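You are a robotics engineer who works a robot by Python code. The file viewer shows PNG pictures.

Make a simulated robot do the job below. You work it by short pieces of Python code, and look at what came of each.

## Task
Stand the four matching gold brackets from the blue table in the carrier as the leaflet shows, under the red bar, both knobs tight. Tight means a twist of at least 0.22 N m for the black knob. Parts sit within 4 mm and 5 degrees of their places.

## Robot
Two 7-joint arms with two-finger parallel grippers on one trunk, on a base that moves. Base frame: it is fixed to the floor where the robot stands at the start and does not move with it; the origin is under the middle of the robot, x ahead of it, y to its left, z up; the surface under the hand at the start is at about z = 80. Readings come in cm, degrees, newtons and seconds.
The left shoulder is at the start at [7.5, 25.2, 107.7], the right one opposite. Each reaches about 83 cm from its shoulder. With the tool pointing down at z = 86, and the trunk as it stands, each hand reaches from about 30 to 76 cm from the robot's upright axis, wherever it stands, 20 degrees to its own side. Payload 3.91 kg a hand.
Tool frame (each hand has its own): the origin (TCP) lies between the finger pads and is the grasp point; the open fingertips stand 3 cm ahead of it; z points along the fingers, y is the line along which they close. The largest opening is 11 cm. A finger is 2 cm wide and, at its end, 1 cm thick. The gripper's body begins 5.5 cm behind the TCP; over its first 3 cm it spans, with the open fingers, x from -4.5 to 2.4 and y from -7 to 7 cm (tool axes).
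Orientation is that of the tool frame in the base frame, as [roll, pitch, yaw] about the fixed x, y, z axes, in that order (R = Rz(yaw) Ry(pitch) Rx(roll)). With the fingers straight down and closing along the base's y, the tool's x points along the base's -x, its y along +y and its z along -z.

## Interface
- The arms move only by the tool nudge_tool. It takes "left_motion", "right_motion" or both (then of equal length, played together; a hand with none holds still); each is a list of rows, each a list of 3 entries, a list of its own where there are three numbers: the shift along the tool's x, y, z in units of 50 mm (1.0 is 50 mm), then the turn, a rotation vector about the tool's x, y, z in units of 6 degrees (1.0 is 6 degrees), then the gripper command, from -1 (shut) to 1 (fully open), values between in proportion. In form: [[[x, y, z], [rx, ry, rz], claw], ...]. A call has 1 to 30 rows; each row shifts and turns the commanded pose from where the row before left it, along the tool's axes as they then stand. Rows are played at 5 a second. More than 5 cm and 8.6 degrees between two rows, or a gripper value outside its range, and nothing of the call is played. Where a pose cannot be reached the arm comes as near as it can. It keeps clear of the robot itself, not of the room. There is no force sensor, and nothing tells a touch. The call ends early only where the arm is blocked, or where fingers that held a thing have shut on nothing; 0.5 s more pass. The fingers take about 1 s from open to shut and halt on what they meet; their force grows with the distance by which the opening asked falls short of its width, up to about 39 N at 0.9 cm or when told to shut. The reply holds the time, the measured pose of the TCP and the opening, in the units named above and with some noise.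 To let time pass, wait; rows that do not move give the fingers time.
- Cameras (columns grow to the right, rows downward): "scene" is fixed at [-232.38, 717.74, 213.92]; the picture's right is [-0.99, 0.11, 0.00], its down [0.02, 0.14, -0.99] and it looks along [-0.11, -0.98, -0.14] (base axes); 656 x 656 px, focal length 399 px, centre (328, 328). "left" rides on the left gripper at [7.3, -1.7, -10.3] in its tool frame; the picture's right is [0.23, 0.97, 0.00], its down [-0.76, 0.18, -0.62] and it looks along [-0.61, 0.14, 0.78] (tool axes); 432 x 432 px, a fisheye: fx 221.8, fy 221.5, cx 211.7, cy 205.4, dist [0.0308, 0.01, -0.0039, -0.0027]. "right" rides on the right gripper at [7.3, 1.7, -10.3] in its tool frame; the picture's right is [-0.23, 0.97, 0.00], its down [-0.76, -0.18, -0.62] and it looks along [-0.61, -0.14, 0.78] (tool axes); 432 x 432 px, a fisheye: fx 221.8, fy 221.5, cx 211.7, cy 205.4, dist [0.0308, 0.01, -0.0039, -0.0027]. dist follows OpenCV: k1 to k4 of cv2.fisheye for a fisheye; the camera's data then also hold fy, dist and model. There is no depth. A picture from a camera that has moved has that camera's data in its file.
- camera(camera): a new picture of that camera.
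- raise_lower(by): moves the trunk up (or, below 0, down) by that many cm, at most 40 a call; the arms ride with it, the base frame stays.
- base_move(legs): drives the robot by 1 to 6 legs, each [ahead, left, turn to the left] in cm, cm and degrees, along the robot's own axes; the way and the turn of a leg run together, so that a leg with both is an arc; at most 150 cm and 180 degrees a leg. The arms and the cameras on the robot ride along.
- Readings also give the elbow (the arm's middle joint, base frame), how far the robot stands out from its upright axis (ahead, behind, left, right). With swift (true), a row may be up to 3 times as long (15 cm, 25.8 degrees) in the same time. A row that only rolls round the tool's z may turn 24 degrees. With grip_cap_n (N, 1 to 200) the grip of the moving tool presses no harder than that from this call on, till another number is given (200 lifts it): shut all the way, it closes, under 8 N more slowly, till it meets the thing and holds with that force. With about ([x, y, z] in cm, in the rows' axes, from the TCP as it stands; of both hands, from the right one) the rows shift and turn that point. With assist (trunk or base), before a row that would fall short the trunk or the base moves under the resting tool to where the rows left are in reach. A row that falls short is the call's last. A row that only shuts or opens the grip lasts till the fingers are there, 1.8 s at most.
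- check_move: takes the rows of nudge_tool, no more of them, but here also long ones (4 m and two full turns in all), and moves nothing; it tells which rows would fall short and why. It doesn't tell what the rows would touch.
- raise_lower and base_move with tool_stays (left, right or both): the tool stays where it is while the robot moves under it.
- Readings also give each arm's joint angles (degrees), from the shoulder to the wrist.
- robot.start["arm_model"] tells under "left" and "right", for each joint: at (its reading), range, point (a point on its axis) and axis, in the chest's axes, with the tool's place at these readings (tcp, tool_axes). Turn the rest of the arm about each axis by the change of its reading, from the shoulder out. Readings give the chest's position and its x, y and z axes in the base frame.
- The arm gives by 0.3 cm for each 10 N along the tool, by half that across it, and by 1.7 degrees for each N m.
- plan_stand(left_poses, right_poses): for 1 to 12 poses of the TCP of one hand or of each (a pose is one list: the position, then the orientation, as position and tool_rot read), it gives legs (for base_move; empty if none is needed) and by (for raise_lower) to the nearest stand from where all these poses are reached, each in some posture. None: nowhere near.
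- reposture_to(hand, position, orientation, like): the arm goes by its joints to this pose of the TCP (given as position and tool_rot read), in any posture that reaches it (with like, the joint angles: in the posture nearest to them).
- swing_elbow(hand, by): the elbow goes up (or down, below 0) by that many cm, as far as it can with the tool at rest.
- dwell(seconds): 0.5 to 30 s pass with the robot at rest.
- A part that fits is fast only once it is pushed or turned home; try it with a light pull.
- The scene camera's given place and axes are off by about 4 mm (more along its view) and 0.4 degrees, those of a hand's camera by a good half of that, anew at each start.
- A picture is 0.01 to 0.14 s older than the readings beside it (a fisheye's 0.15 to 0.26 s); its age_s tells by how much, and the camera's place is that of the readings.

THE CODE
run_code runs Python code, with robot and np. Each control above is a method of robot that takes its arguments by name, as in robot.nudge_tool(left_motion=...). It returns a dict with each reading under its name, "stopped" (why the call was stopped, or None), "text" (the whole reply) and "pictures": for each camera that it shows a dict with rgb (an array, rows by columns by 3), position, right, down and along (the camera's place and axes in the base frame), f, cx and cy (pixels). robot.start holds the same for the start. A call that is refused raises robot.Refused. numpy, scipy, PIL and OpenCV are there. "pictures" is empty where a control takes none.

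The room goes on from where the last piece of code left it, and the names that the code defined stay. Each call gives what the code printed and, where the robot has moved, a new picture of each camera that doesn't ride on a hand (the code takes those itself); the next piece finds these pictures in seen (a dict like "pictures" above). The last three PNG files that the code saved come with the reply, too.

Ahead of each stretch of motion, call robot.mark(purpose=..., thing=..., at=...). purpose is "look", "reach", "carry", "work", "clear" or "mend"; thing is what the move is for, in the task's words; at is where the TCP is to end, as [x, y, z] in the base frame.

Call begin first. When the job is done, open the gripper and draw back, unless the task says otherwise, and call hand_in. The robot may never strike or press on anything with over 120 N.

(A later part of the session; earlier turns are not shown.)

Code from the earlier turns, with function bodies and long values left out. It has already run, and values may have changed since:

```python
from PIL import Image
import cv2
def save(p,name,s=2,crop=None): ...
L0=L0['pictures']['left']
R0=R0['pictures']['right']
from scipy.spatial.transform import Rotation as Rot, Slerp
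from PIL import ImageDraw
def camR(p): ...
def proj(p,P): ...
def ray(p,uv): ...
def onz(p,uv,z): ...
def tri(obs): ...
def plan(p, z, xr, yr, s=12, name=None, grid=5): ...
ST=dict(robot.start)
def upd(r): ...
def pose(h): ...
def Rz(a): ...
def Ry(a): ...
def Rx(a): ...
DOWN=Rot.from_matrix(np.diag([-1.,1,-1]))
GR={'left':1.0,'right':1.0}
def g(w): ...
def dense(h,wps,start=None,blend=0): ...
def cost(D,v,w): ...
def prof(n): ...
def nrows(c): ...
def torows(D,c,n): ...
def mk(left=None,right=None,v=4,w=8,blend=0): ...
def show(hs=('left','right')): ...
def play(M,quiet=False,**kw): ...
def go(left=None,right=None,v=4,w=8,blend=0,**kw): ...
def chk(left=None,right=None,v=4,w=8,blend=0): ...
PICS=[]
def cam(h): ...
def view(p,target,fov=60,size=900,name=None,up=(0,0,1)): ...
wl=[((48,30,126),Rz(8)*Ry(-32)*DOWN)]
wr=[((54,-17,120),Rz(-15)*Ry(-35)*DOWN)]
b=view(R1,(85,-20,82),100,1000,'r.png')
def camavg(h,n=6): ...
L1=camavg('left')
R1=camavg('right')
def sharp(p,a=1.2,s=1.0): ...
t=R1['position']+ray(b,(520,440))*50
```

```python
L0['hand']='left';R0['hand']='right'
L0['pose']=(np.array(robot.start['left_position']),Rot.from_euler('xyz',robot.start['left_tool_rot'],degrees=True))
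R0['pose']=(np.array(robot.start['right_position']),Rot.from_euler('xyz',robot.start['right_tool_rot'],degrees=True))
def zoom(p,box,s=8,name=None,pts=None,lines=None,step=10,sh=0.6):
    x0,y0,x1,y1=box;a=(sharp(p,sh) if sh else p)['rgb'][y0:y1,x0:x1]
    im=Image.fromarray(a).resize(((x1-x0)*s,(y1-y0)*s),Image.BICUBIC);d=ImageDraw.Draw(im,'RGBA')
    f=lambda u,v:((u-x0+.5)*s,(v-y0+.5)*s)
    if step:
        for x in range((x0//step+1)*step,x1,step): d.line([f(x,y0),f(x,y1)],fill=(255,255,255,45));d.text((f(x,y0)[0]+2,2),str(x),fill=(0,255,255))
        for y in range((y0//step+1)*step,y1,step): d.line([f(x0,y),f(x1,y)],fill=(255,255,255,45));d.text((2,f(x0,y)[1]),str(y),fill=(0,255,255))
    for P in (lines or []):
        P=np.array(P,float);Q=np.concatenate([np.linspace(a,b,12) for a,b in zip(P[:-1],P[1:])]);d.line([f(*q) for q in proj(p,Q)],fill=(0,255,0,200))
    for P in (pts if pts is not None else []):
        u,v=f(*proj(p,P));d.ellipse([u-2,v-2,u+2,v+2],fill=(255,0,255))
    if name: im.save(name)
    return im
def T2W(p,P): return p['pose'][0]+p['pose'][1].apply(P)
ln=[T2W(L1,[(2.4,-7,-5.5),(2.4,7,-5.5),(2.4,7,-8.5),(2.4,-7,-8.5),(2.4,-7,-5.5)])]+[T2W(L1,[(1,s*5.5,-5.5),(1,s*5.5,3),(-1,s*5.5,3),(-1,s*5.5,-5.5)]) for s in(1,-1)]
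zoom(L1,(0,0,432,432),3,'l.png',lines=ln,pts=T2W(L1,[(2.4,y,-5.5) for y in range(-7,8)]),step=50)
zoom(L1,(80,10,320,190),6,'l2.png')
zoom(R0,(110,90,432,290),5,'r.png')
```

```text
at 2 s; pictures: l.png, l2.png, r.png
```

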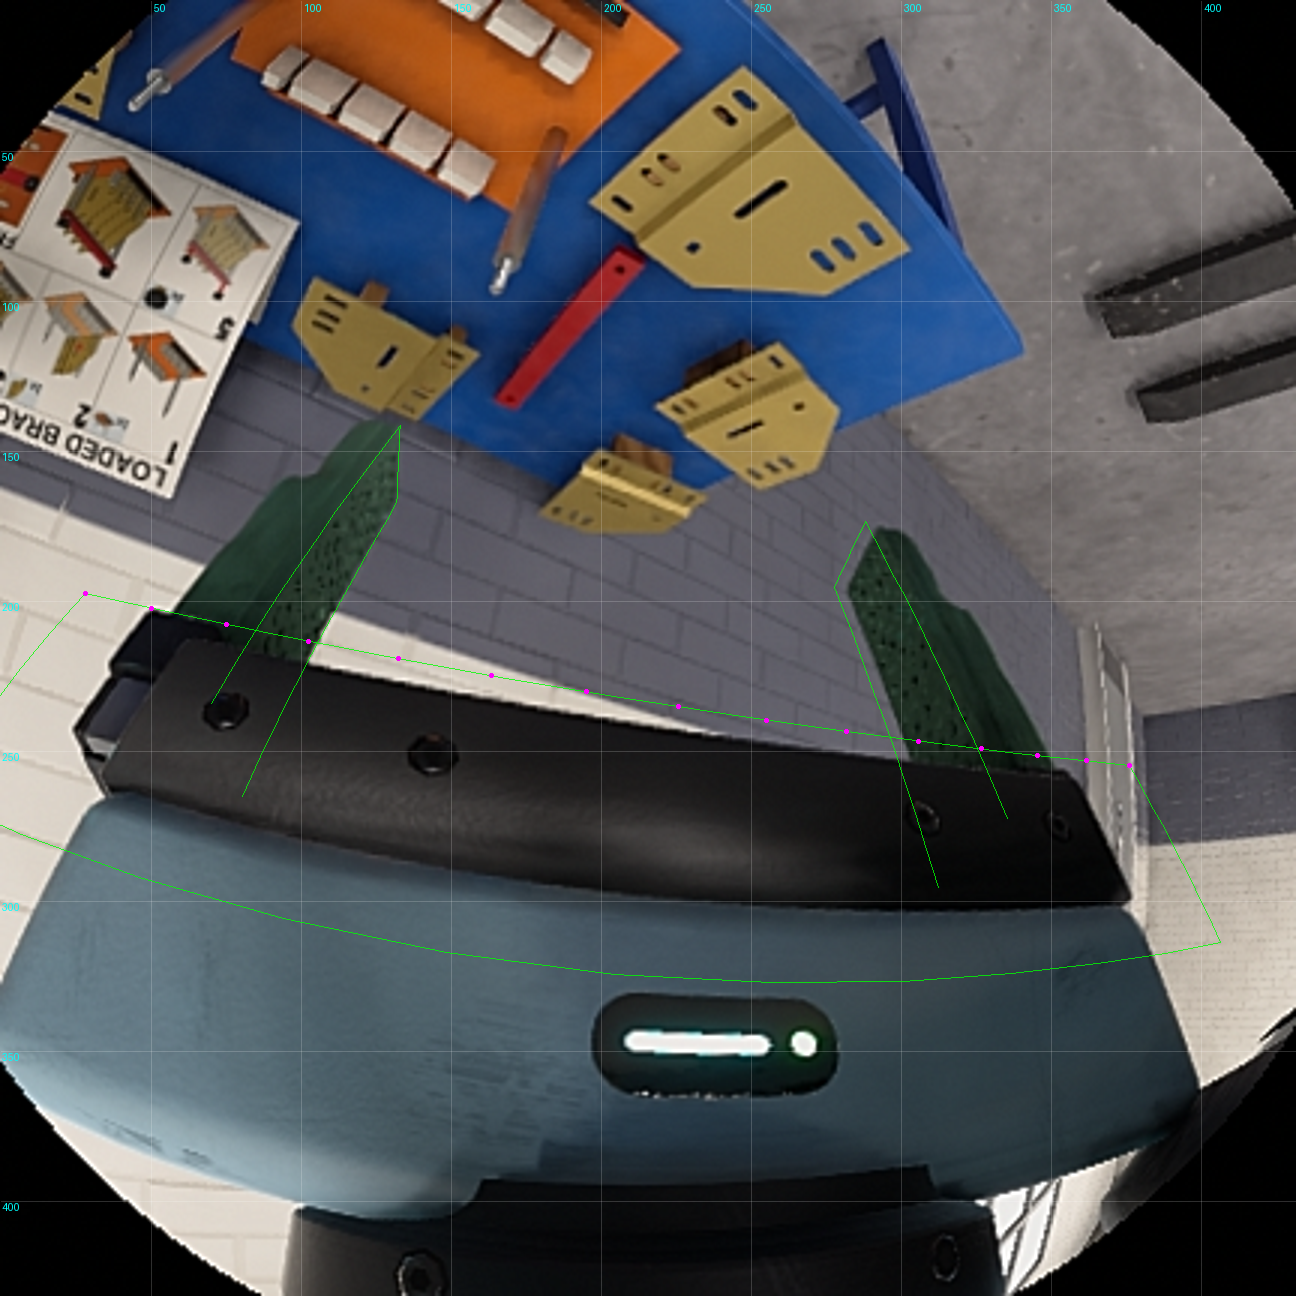

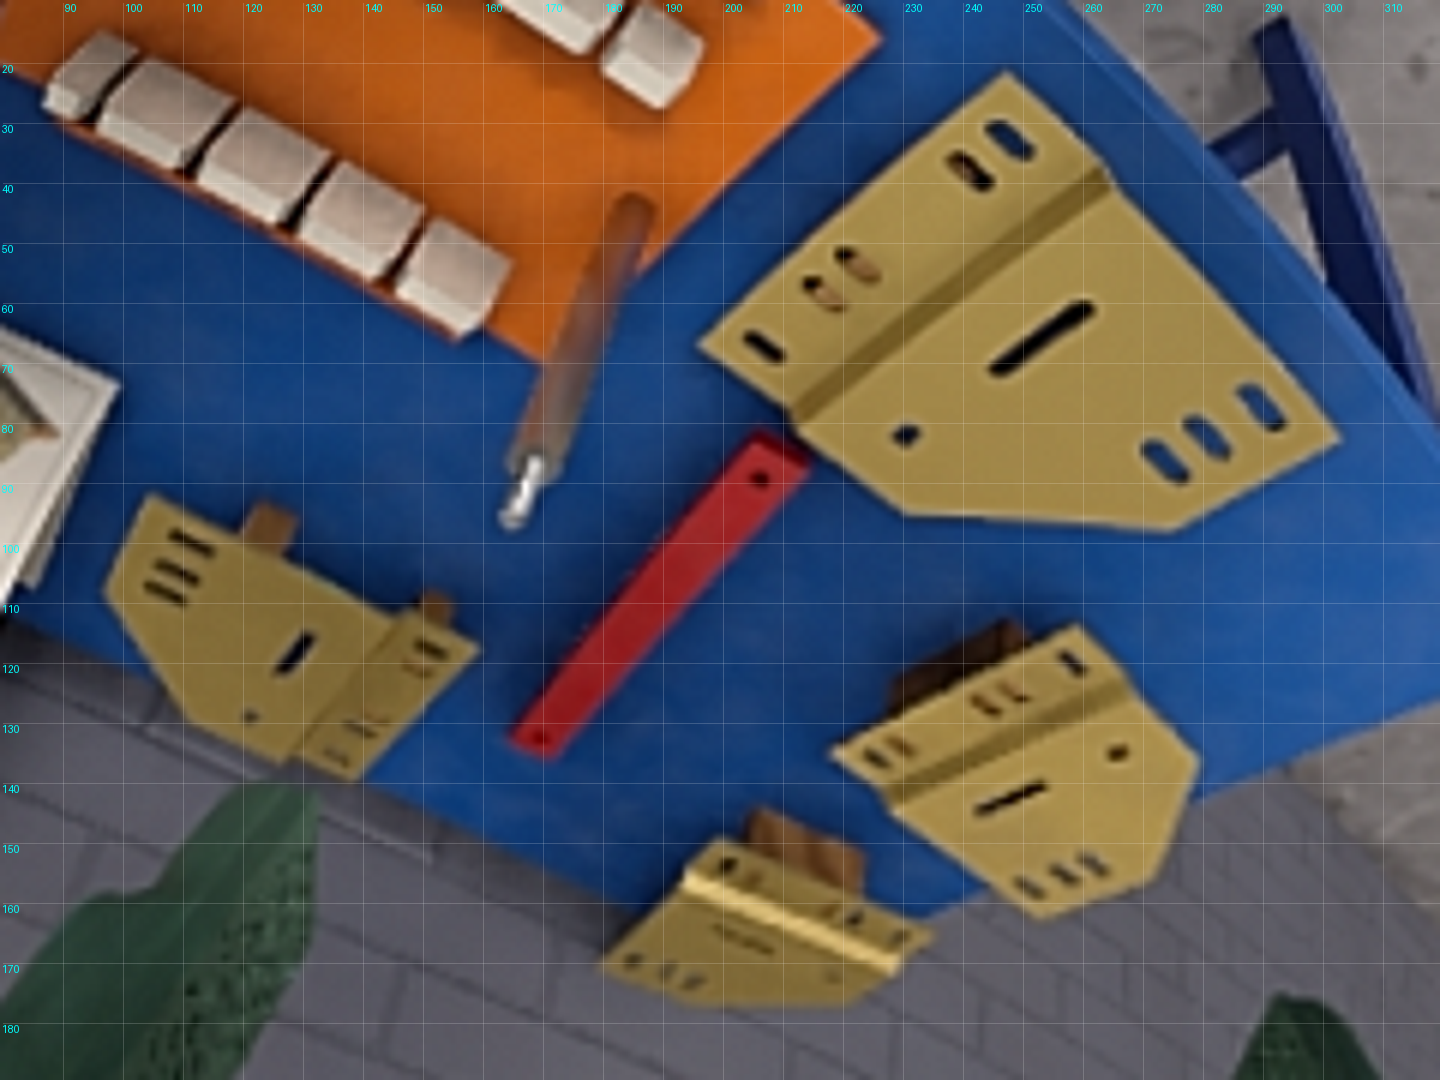

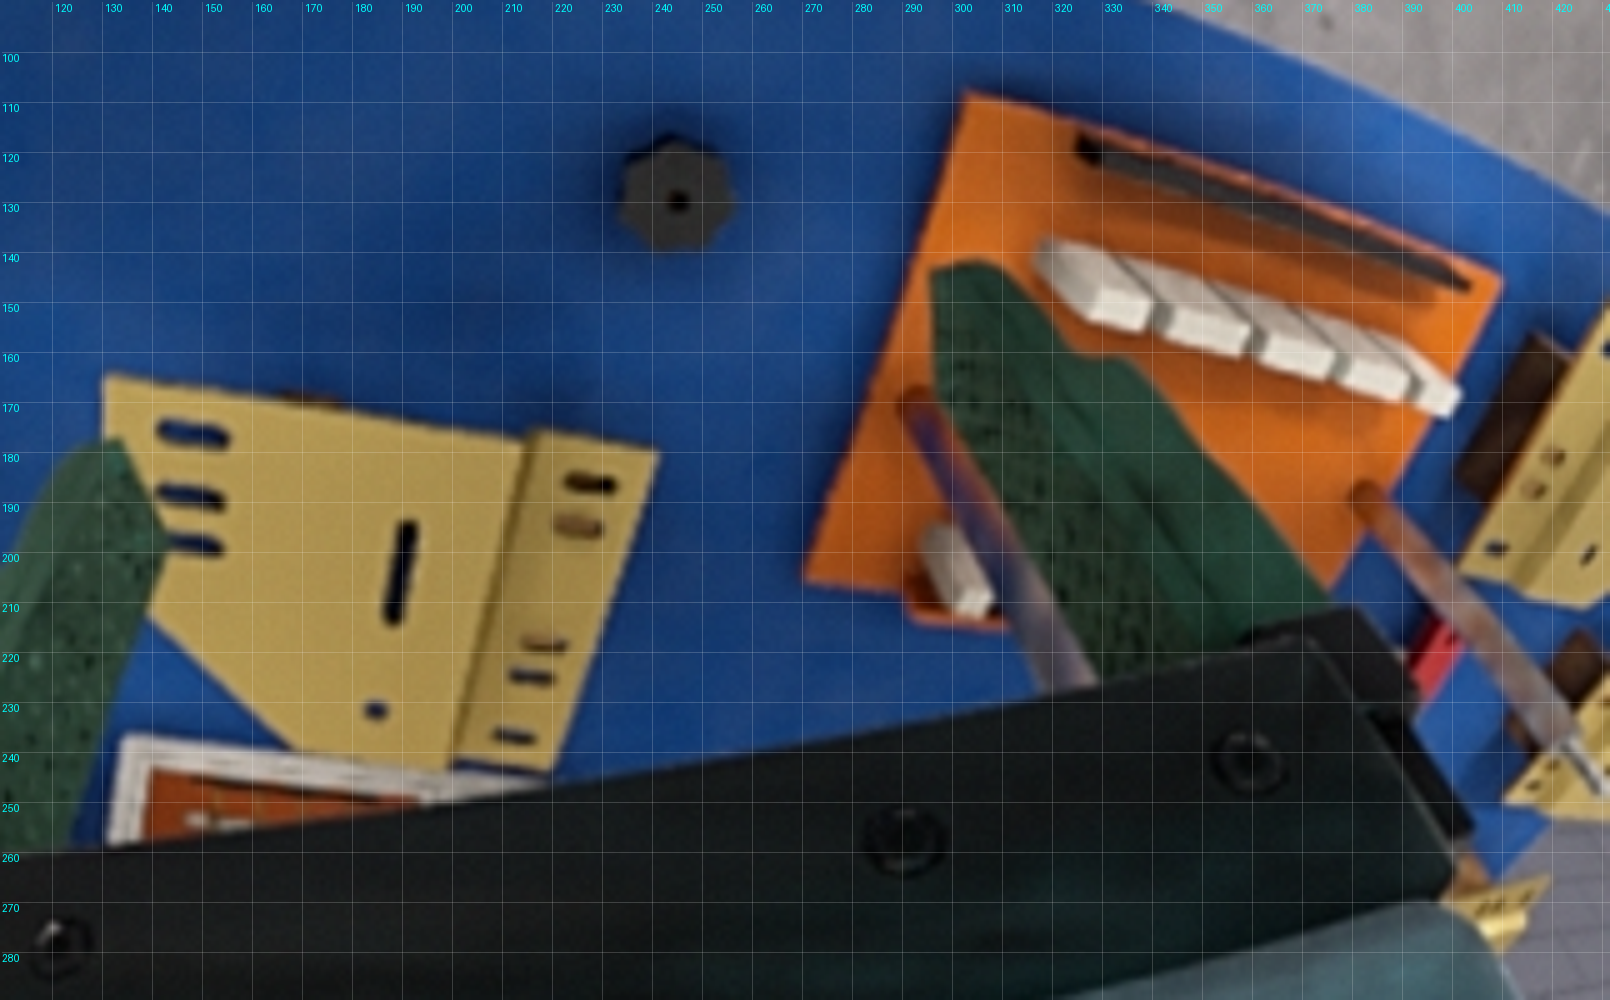

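```python
zoom(R1,(290,20,432,140),9,'r.png')
zoom(R1,(90,0,330,90),6,'r2.png')
zoom(L0,(0,130,310,260),5,'l.png')
```

```text
at 2 s; pictures: r.png, r2.png, l.png
```

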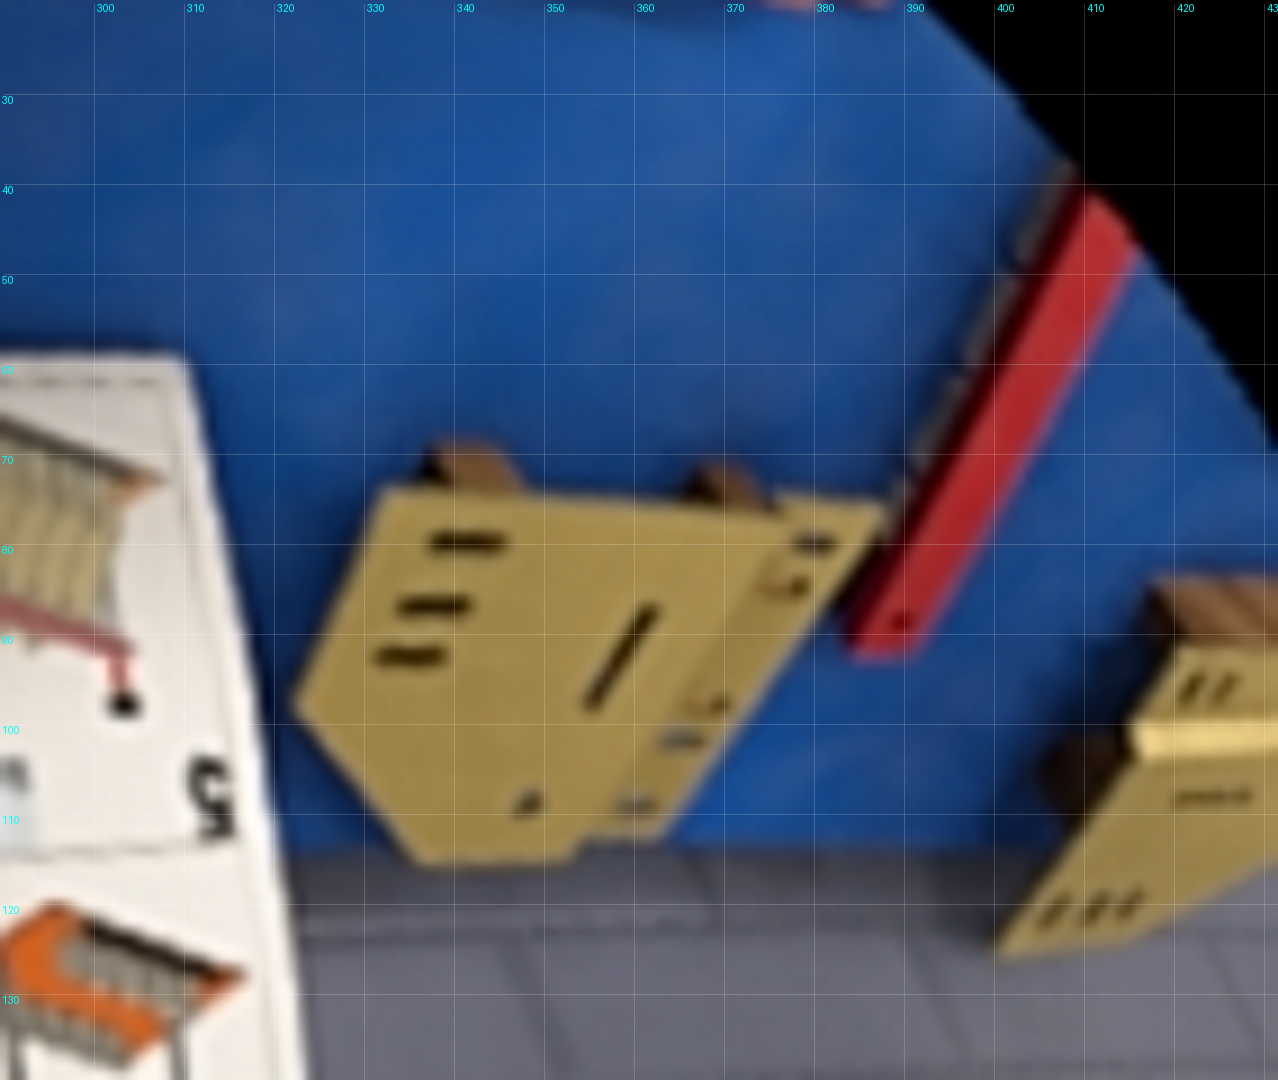

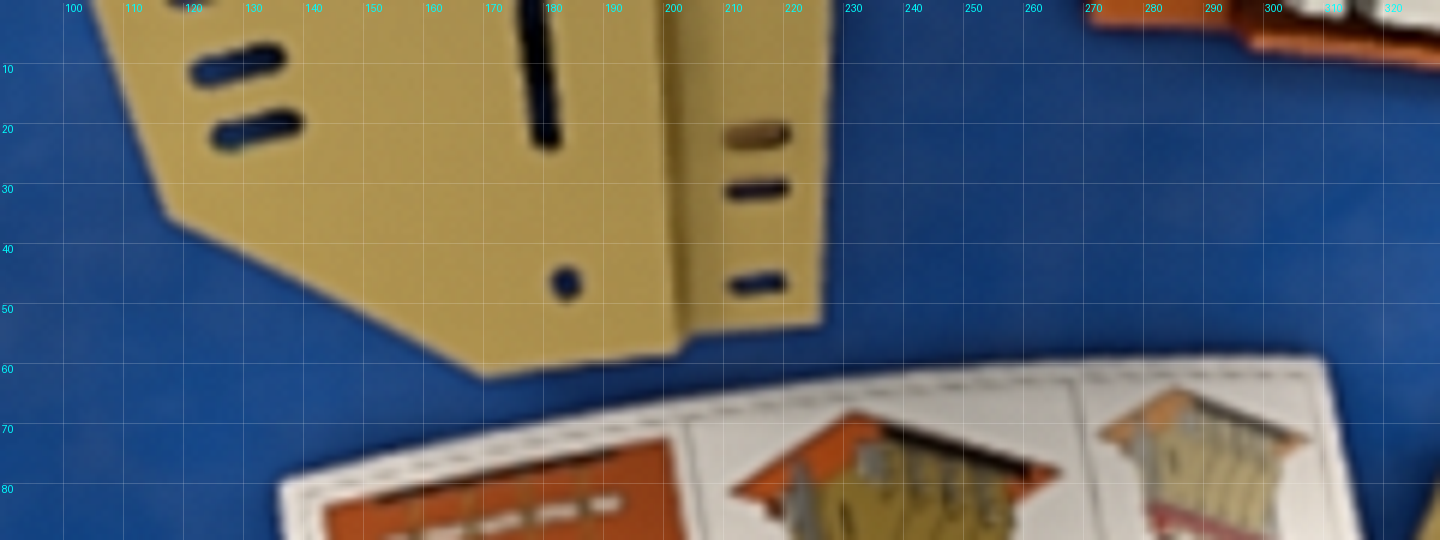

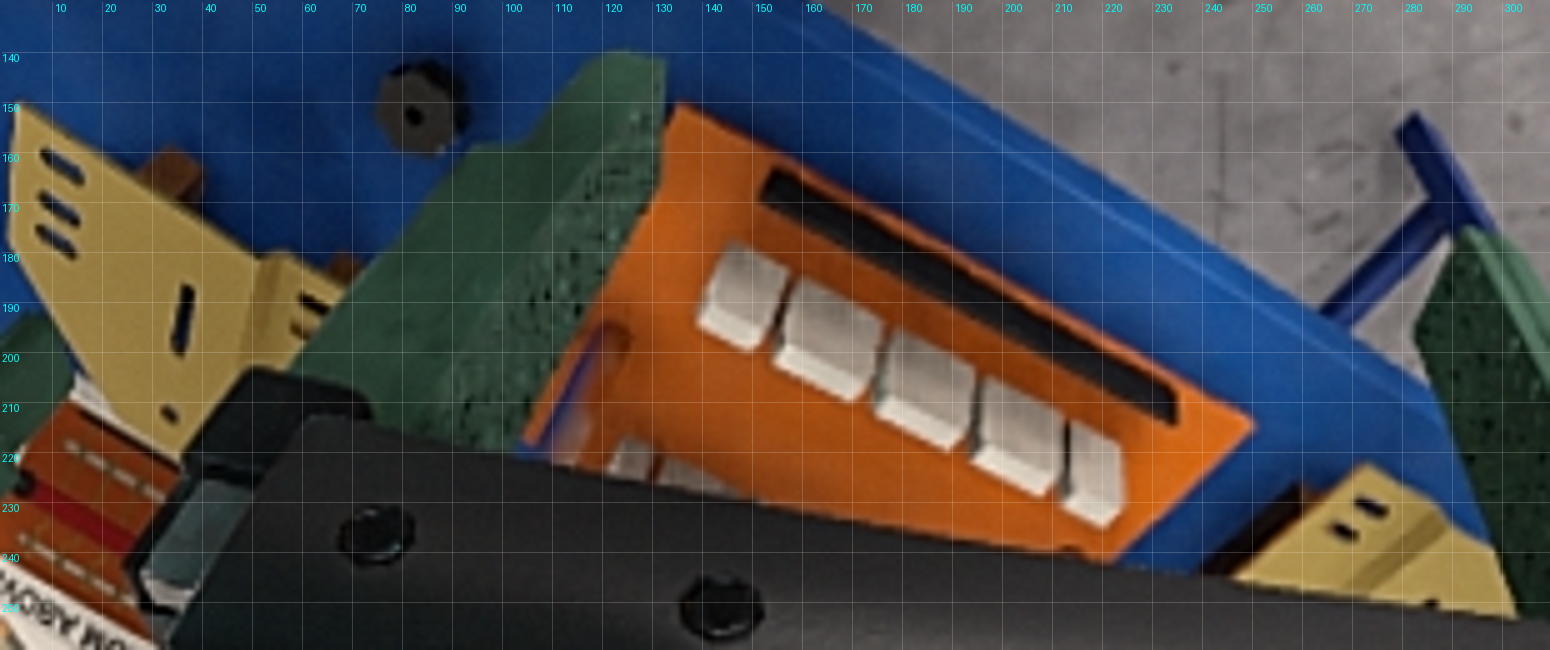

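```python
from scipy.optimize import least_squares
OB=[]
def add(o,p,**kw):
    for k,uv in kw.items(): OB.append((o,k,p,np.array(uv,float)))
add('A',R0,P0=(130.5,164.3),P1=(214,177.7),P2=(217,175.5),P3=(241.3,179.7),P4=(220,243.5),P5=(201.5,241.5),P6=(199,243.8),P7=(169.5,240),h1=(148.2,176.5),h2=(147.7,189),sl=(189.7,204.2),ro=(184.7,231.8),f1=(227.5,186.3),f2=(225,195),f3=(218,218.3),f4=(216,225),f5=(212.3,237))
add('A',R1,P8=(117.2,35.8),P7=(170,62.6),P6=(202,58.5),P5=(204.7,55.2),P4=(226.5,53.3),h2=(129.2,10.3),h3=(132.2,21),ro=(183.8,46.8),f3=(215.6,22.2),f4=(215.6,31.1),f5=(215.7,46.8))
add('A',L0,P0=(3.2,149.2),P8=(1,178.5),P1=(51.3,181.2),P2=(56,179.7),h1=(12.1,162.8),h2=(11.3,171.4),h3=(10.7,177.8),sl=(36.2,193.5),ro=(33.4,212.4))
add('B',L1,P0=(302.8,82.5),P1=(265.2,41),P2=(262.8,36),P3=(247.2,21.3),P4=(195.7,66.8),P5=(210.3,77.3),P6=(212,81.3),P7=(230.3,95.2),P8=(274.8,98.2),h1=(289.5,77.3),h2=(280.7,82.3),h3=(273.7,86.3),sl=(253,65.8),ro=(230.5,82),f1=(247.7,32.8),f2=(241.2,38),f3=(222.2,53.7),f4=(216.7,58.3),f5=(206.8,67.2))
add('B',L0,P3=(272.8,222.2),f1=(273.8,231),f2=(268.5,235.8))
add('B',R0,P4=(400.7,203.8),f5=(408.7,199.3),ro=(427.2,200.4),f4=(416,187.5),f3=(420,181.2))
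add('C',L1,P0=(253,162.8),P1=(228,145),P2=(226.5,141),P3=(217.5,134.7),P4=(259,113.3),P5=(266.3,122),P6=(268.2,126),P7=(279.5,136.2),P8=(271.8,156),h1=(251,157.3),h2=(257.2,155.2),h3=(261.8,153.7),sl=(247.8,142.5),ro=(265.7,135),f1=(225.5,135.7),f2=(229.3,133.7),f3=(243.7,126.7),f4=(248.3,124.7),f5=(258,119.7))
add('C',R0,P4=(410,250),f5=(416,246.6))
add('D',L1,P0=(179.2,170.3),P1=(193,157),P2=(194.5,153.3),P3=(199,148.8),P4=(235.3,165.5),P5=(229.5,168.7),P6=(228.3,172.3),P7=(220.5,177),P8=(194.5,177),h1=(184.8,169.7),h2=(190.7,171.5),h3=(194.7,173),sl=(203.3,166),ro=(218,172.3),f1=(200.7,153.7),f4=(221.8,162.5),f5=(229.5,165.5))
add('D',R1,P0=(399.8,126),h1=(406.6,120.8),h2=(411.3,120.4),h3=(414.9,120),sl=(424.3,108.1),f1=(422,96),f2=(425.5,96))
add('E',L1,P0=(104.3,91.7),P1=(144.7,112),P3=(159.5,117.7),P4=(138.3,139.7),P6=(126.3,136.8),P7=(111,129.5),P8=(96.8,108),h1=(111.2,100),h2=(108.8,104.7),h3=(107,108.2),ro=(121.2,128.8),f1=(151.2,117.7))
add('E',R1,P0=(332,73.5),P8=(321.8,98),P7=(336,115.5),P6=(352.7,115.5),P4=(363,112.6),P3=(388,75.7),h1=(341.5,79.8),h2=(337.7,86.8),h3=(335,92.4),sl=(358.5,92.6),ro=(348.1,108.9),f1=(380,80),f5=(360.2,109.1),f4=(365.3,101.7))
# free points
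add('pt',R0,cFR=(303,107.6),cFL=(410.3,145.3),cBR=(270,205.7),k1=(245.2,129.8))
add('pt',L0,cFR=(135.2,149.8),cFL=(250.6,214.6),k1=(82.4,152.6))
add('pt',L1,cFL=(226.5,15.8),cBR=(76.7,19.3),barF=(169.5,132.5),lfL=(99.3,73.5))
add('pt',R1,cBR=(271.3,3.6),barF=(389.8,88.6),lfL=(310.2,58.9))
SH={'P0':(0,0),'P1':(14,0),'P2':(15,0),'P3':(19.5,0),'P4':(19.5,16),'P5':(15,16),'P6':(14,16),'P7':(8,16),'P8':(0,8),'h1':(3,2),'h2':(3,4),'h3':(3,6),'sl':(11,7),'ro':(11,13),'f1':(17,2),'f2':(17,3),'f3':(17,9),'f4':(17,11),'f5':(17,14)}
ISF=lambda k:k[0]=='f' or k in('P2','P3','P4','P5')
# pose: x,y,z of P0, heading of e1, joggle depth
BP={'A':[47,-27,86,68,1.2],'B':[61,52,86,-111,1.2],'C':[100,60,86,-120,1.2],'D':[123,36,86,170,1.2],'E':[86,5,86,70,1.2]}
def bpt(o,bp,ab,fl):
    h=np.radians(bp[3]);e1=np.array([np.cos(h),np.sin(h),0]);e2=np.array([np.sin(h),-np.cos(h),0])*(-1 if o=='B' else 1)
    return np.array(bp[:3])+ab[0]*e1+ab[1]*e2-np.array([0,0,bp[4]*fl])
CAL={'left':np.zeros(6),'right':np.zeros(6)}
def cor(p,c=None):
    if p.get('cor'): p=p['cor']
    c=(c or CAL)[p['hand']];M=camR(p);q=dict(p);q['position']=p['position']+M@c[:3];M=M@Rot.from_rotvec(np.radians(c[3:])).as_matrix()
    q['right'],q['down'],q['along']=M.T;q['cor']=p;return q
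PT={}
def ba(verbose=True):
    global CAL
    for k in {k for o,k,p,uv in OB if o=='pt'}:
        if k not in PT: PT[k]=tri([(cor(p),uv) for o,kk,p,uv in OB if o=='pt' and kk==k])[0]
    ks=list(SH);bs=list(BP);ps=list(PT)
    def un(x):
        c={'left':x[:6],'right':x[6:12]};i=12
        sh=dict(zip(ks,x[i:i+2*len(ks)].reshape(-1,2)));i+=2*len(ks)
        bp=dict(zip(bs,x[i:i+5*len(bs)].reshape(-1,5)));i+=5*len(bs)
        return c,sh,bp,dict(zip(ps,x[i:].reshape(-1,3)))
    grp={}
    for ob in OB: grp.setdefault(id(ob[2]),[]).append(ob)
    def res(x):
        c,sh,bp,pt=un(x);r=[]
        for G in grp.values():
            X=np.array([pt[k] if o=='pt' else bpt(o,bp[o],sh[k],ISF(k)) for o,k,p,uv in G])
            r.append((proj(cor(G[0][2],c),X)-np.array([ob[3] for ob in G])).ravel()/0.4)
        r.append(x[:12]/0.2)
        r.append(np.array([*sh['P0'],sh['P3'][1],sh['P1'][1],sh['P2'][1],sh['P8'][0],sh['P4'][0]-sh['P3'][0],sh['P5'][0]-sh['P2'][0],sh['P6'][0]-sh['P1'][0],sh['P4'][1]-sh['P7'][1],sh['P5'][1]-sh['P7'][1],sh['P6'][1]-sh['P7'][1]])/0.02)
        r.append(np.array([bp[o][2]-bp['A'][2] for o in bs])/ZS)
        return np.concatenate(r)
    x0=np.concatenate([CAL['left'],CAL['right'],np.ravel([SH[k] for k in ks]),np.ravel([BP[k] for k in bs]),np.ravel([PT[k] for k in ps])])
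    s=least_squares(res,x0,loss='soft_l1',f_scale=2);c,sh,bp,pt=un(s.x);CAL=c;SH.update(sh);BP.update(bp);PT.update(pt)
    e=s.fun[:2*len(OB)].reshape(-1,2)*.4;print('rms',np.sqrt((e**2).mean()),CAL)
    for ob,ee in zip([ob for G in grp.values() for ob in G],e):
        if np.abs(ee).max()>1.1: print('bad',ob[0],ob[1],ob[3],ee)
    if verbose: print(SH)
    print(BP);print(PT)
ZS=1.0
ba()
```

```text
rms 3.4138690603705393 {'left': array([ 0.37, -0.  , -0.04,  0.24, -0.05, -0.1 ]), 'right': array([-0.12, -0.23, -0.08, -0.04, -0.28, -0.13])}
bad C P4 [410. 250.] [ 26.08 -38.39]
bad C f5 [416.  246.6] [ 19.65 -29.9 ]
bad C P4 [259.  113.3] [-1.55  0.62]
bad C P7 [279.5 136.2] [-1.3   0.45]
bad D P8 [194.5 177. ] [1.26 0.17]
{'P0': array([ 0.01, -0.  ]), 'P1': array([14.38, -0.  ]), 'P2': array([15.01, -0.  ]), 'P3': array([19.41,  0.  ]), 'P4': array([19.41, 17.05]), 'P5': array([15.01, 17.06]), 'P6': array([14.38, 17.05]), 'P7': array([ 8.08, 17.05]), 'P8': array([-0.01,  8.78]), 'h1': array([3.26, 1.82]), 'h2': array([3.26, 4.47]), 'h3': array([3.25, 6.57]), 'sl': array([11.17,  6.43]), 'ro': array([11.12, 13.8 ]), 'f1': array([17.35,  1.88]), 'f2': array([17.35,  3.76]), 'f3': array([17.33,  9.75]), 'f4': array([17.31, 11.63]), 'f5': array([17.31, 15.25])}
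{'A': array([ 47.24, -27.31,  85.34,  65.35,   1.01]), 'B': array([  61.01,   52.87,   85.62, -110.93,    1.35]), 'C': array([ 103.41,   61.68,   83.26, -113.33,    1.43]), 'D': array([123.23,  35.68,  85.25, 168.3 ,   1.09]), 'E': array([85.86,  4.89, 85.32, 69.01,  1.08])}
{'lfL': array([84.08,  1.24, 79.94]), 'cBR': array([66.06, -4.5 , 80.18]), 'k1': array([47.16, -7.42, 82.05]), 'barF': array([102.6 ,  27.41,  81.67]), 'cFL': array([56.26, 30.72, 80.35]), 'cFR': array([45.53,  3.47, 80.3 ])}
at 2 s; pictures: none, as the robot has not moved
```

```python
OB[:]=[o for o in OB if not(o[0]=='C' and o[2] is R0)]
add('C',R0,P3=(410,250),f1=(416,246.6))
ZS=0.3
ba()
zoom(L1,(30,0,230,110),7,'l.png')
zoom(R0,(280,100,432,260),8,'r.png')
zoom(R1,(90,50,340,215),6,'r2.png')
```

```text
rms 0.3034182823890874 {'left': array([ 0.2 ,  0.07, -0.08,  0.04,  0.02, -0.09]), 'right': array([-0.06, -0.05, -0.03, -0.08, -0.35, -0.02])}
bad D P8 [194.5 177. ] [1.21 0.08]
{'P0': array([ 0.01, -0.01]), 'P1': array([14.35, -0.  ]), 'P2': array([14.99,  0.  ]), 'P3': array([19.38,  0.01]), 'P4': array([19.38, 17.03]), 'P5': array([14.99, 17.03]), 'P6': array([14.36, 17.02]), 'P7': array([ 8.07, 17.03]), 'P8': array([-0.01,  8.72]), 'h1': array([3.26, 1.79]), 'h2': array([3.26, 4.43]), 'h3': array([3.25, 6.53]), 'sl': array([11.15,  6.4 ]), 'ro': array([11.12, 13.77]), 'f1': array([17.32,  1.88]), 'f2': array([17.32,  3.77]), 'f3': array([17.32,  9.75]), 'f4': array([17.31, 11.63]), 'f5': array([17.29, 15.29])}
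{'A': array([ 47.39, -27.31,  85.5 ,  65.27,   1.04]), 'B': array([  61.21,   52.83,   85.76, -110.85,    1.4 ]), 'C': array([ 101.44,   60.59,   85.29, -113.79,    1.11]), 'D': array([123.73,  35.82,  85.43, 168.36,   1.14]), 'E': array([86.17,  4.87, 85.5 , 69.03,  1.06])}
{'lfL': array([84.33,  1.23, 80.09]), 'cBR': array([66.27, -4.52, 80.31]), 'k1': array([47.32, -7.44, 82.23]), 'barF': array([102.98,  27.45,  81.82]), 'cFL': array([56.51, 30.69, 80.45]), 'cFR': array([45.72,  3.42, 80.48])}
at 2 s; pictures: l.png, r.png, r2.png
```

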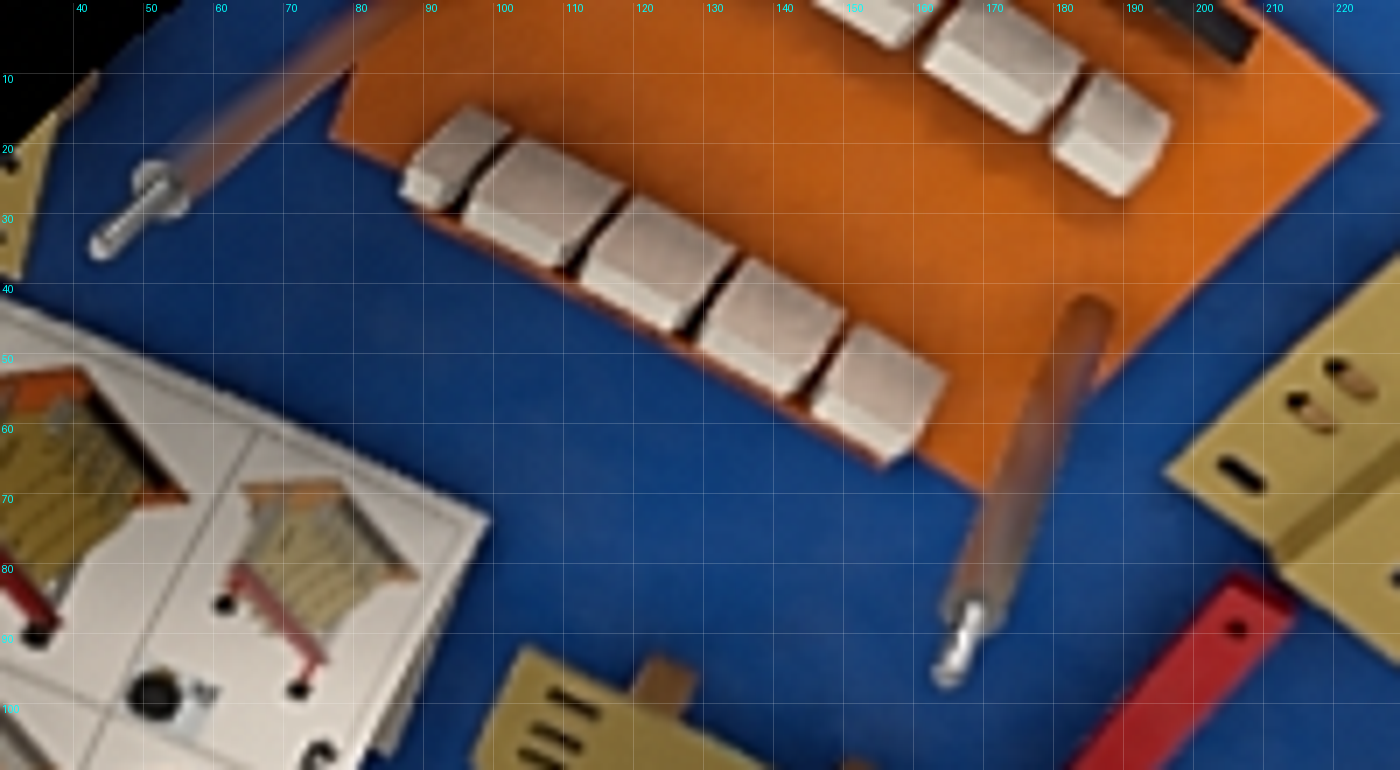

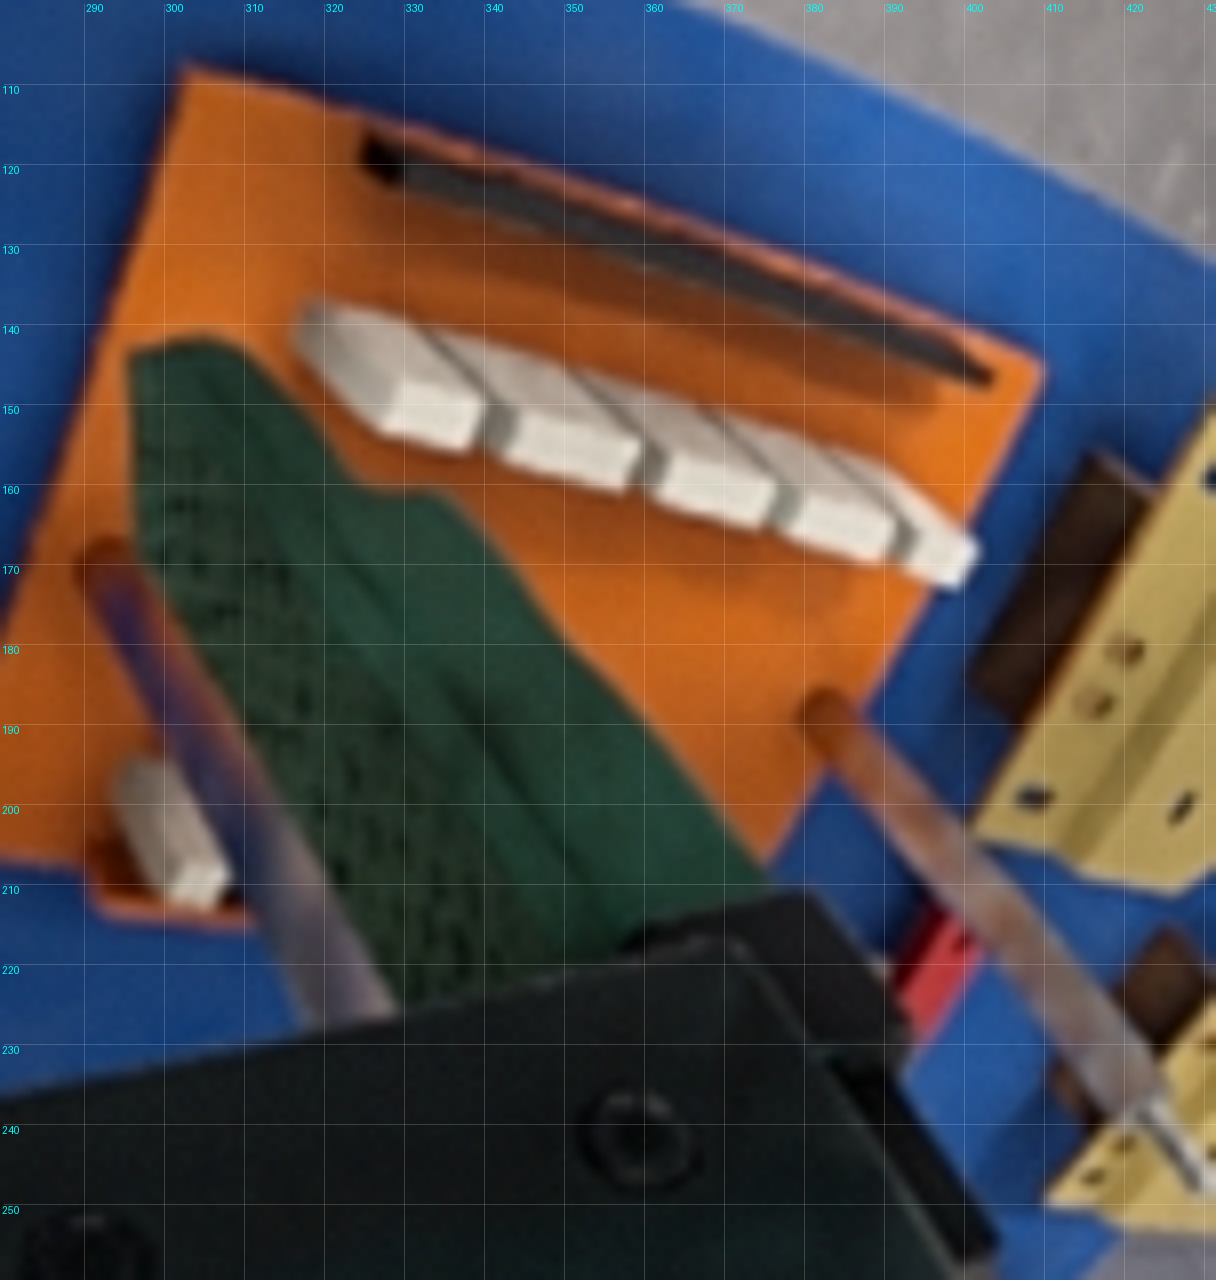

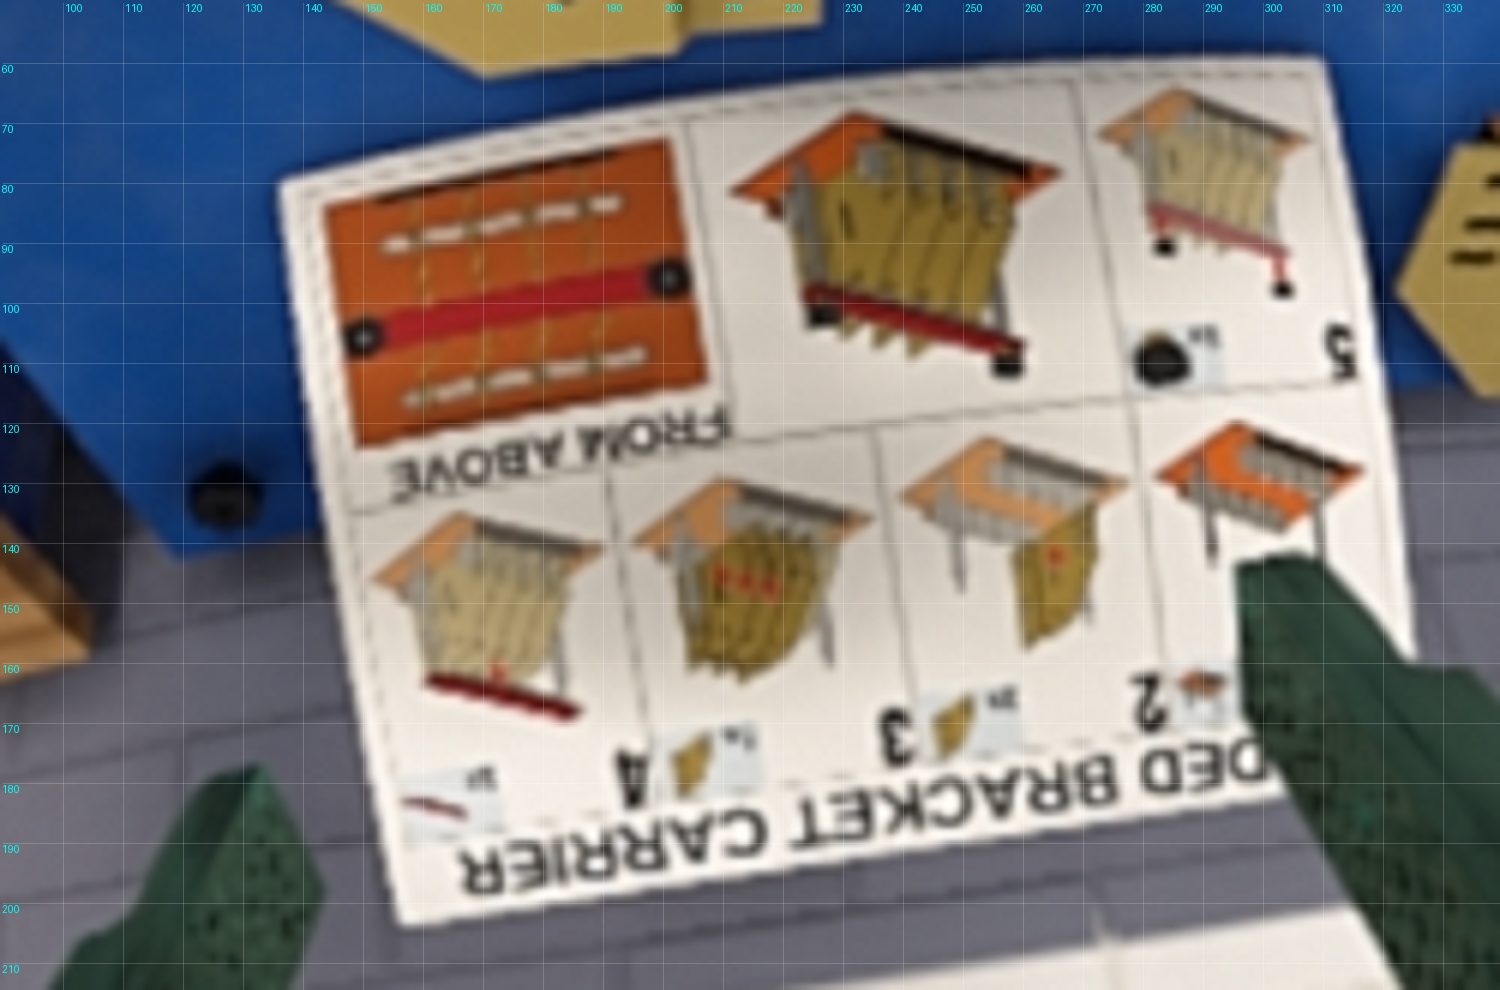

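```python
TH=-21.3
RT=Rz(TH)
def W(u,v=None,z=None):
    return RT.apply(np.array(u if v is None else [u,v,z],float))
def U(P): return RT.inv().apply(P)
def bframe(o):
    bp=BP[o];h=np.radians(bp[3]);e1=np.array([np.cos(h),np.sin(h),0]);e2=np.array([np.sin(h),-np.cos(h),0])*(-1 if o=='B' else 1)
    return np.array(bp[:3]),np.stack([e1,e2,[0,0,-1]],1)
def inb(o,P): O,M=bframe(o);return (P-O)@M
l0,r0,l1,r1=[cor(p) for p in(L0,R0,L1,R1)]
print('rail tri',tri([(r1,(337.5,68.7)),(l1,(122.5,92.7))]),tri([(r1,(344.7,69)),(l1,(129,95.5))]))
for o,p,uvs in [('E',r1,[(337.5,68.7),(344.7,69),(368,70.5),(372.5,71)]),('E',l1,[(122.5,92.7),(129,95.5),(151,107.8),(155,110)]),('B',r0,[(416,156),(400.5,185)]),('C',l1,[(228,123),(248,112.5)]),('D',l1,[(204.5,144),(223.5,151.5)]),('D',r1,[(417.5,83.7),(407,102),(404.5,106)]),('A',l0,[(34,159),(40.5,163),(69.5,180.5)])]:
    print(o,[inb(o,onz(p,uv,80))[:2] for uv in uvs])
print('postL sh',*[ (U(x[0]),x[1]) for x in [tri([(l1,(168.3,87.5)),(r0,(422.5,238))])]])
print('postL base',*[ (U(x[0]),x[1]) for x in [tri([(l1,(185,44.5)),(r0,(382.7,189))])]])
print('postR base',*[ (U(x[0]),x[1]) for x in [tri([(l0,(121.3,197.5)),(r0,(293,170.5))])]])
for z in(97,98,100,101,102): print(z,U(onz(l1,(52.3,26.6),z)),U(onz(l1,(44,34.8),z)),U(onz(l1,(165,95.7),z)))
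print({k:U(v) for k,v in PT.items()})
print('table',U(onz(r0,(50,59.5),80)),U(onz(l1,(341,117),80)),U(onz(r1,(119,143),80)),'k2',U(onz(r1,(127,133.5),82.2)),'leaf',U(onz(r1,(135.7,79.7),80)),'bar',U(onz(l1,(206.2,89.3),82)))
print('forks',U(onz(l1,(363,100),5)),U(onz(l1,(376,130),5)),U(onz(l0,(361,206),5)),'leg',U(onz(l1,(292,13),0)),U(onz(l0,(282,153),0)),U(onz(l0,(119,48),0)))
print('feet/knees',onz(l0,(216,22),45),onz(l0,(170,13),3),onz(r0,(195,7),3))
ln=[[(x,10,0),(x,10,130)] for x in(-20,-10,0,10,20)]+[[(-30,10,z),(30,10,z)] for z in(0,40,80,120)]
ln+=[W([(36.6,-26,80),(36.6,94,80),(101.6,94,80),(101.6,-26,80),(36.6,-26,80)])]
zoom(seen['scene'],(50,295,190,410),10,'s.png',lines=ln,step=0,pts=[ST['left_elbow'],ST['left_position'],(7.5,25.2,107.7)])
```

```text
rail tri (array([90.81,  8.87, 79.84]), [array([0.1, 0.2]), array([ 0. , -0.1])]) (array([91.56, 11.1 , 79.81]), [array([-0. , -0.1]), array([-0. ,  0.1])])
E [array([5.22, 2.71]), array([7.6 , 2.68]), array([15.93,  2.55]), array([17.69,  2.57])]
E [array([5.4, 2.8]), array([7.71, 2.56]), array([16.25,  2.83]), array([17.83,  2.84])]
B [array([17.83,  5.48]), array([17.72, 14.07])]
C [array([18.41,  3.49]), array([18.27, 12.07])]
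D [array([18.06,  2.36]), array([18.68, 10.91])]
D [array([18.64,  1.88]), array([8.12, 2.66]), array([5.58, 2.79])]
A [array([5.84, 2.59]), array([7.92, 2.55]), array([16.68,  2.47])]
postL sh (array([54.04, 47.26, 97.3 ]), [array([ 0.2, -0.2]), array([-0. ,  0.3])])
postL base (array([53.72, 46.98, 80.99]), [array([-0.2,  0.3]), array([ 0. , -0.3])])
postR base (array([53.62, 21.63, 81.06]), [array([-0. , -0.2]), array([0.1, 0.2])])
97 [54.31 21.63 97.  ] [57.   20.22 97.  ] [56.81 48.02 97.  ]
98 [53.43 22.12 98.  ] [56.03 20.75 98.  ] [55.85 47.74 98.  ]
100 [ 51.65  23.1  100.  ] [ 54.1   21.81 100.  ] [ 53.92  47.17 100.  ]
101 [ 50.76  23.58 101.  ] [ 53.14  22.34 101.  ] [ 52.96  46.88 101.  ]
102 [ 49.88  24.07 102.  ] [ 52.17  22.87 102.  ] [ 52.    46.59 102.  ]
{'lfL': array([78.13, 31.78, 80.09]), 'cBR': array([63.38, 19.86, 80.31]), 'k1': array([46.79, 10.26, 82.23]), 'barF': array([85.98, 62.98, 81.82]), 'cFL': array([41.5 , 49.12, 80.45]), 'cFR': array([41.35, 19.79, 80.48])}
table [ 36.31 -25.7   80.  ] [36.3  94.24 80.  ] [102.01 -26.47  80.  ] k2 [ 95.37 -20.41  82.2 ] leaf [ 78.19 -11.14  80.  ] bar [60.68 59.6  82.  ]
forks [ 32.41 167.98   5.  ] [ 32.68 206.98   5.  ] [ 29.51 168.19   5.  ] leg [40.74 88.25  0.  ] [39.81 88.1   0.  ] [ 39.6  -20.49   0.  ]
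feet/knees [15.41 12.95 45.  ] [ 9.17 -9.76  3.  ] [  9.8  -12.12   3.  ]
at 2 s; pictures: s.png
```

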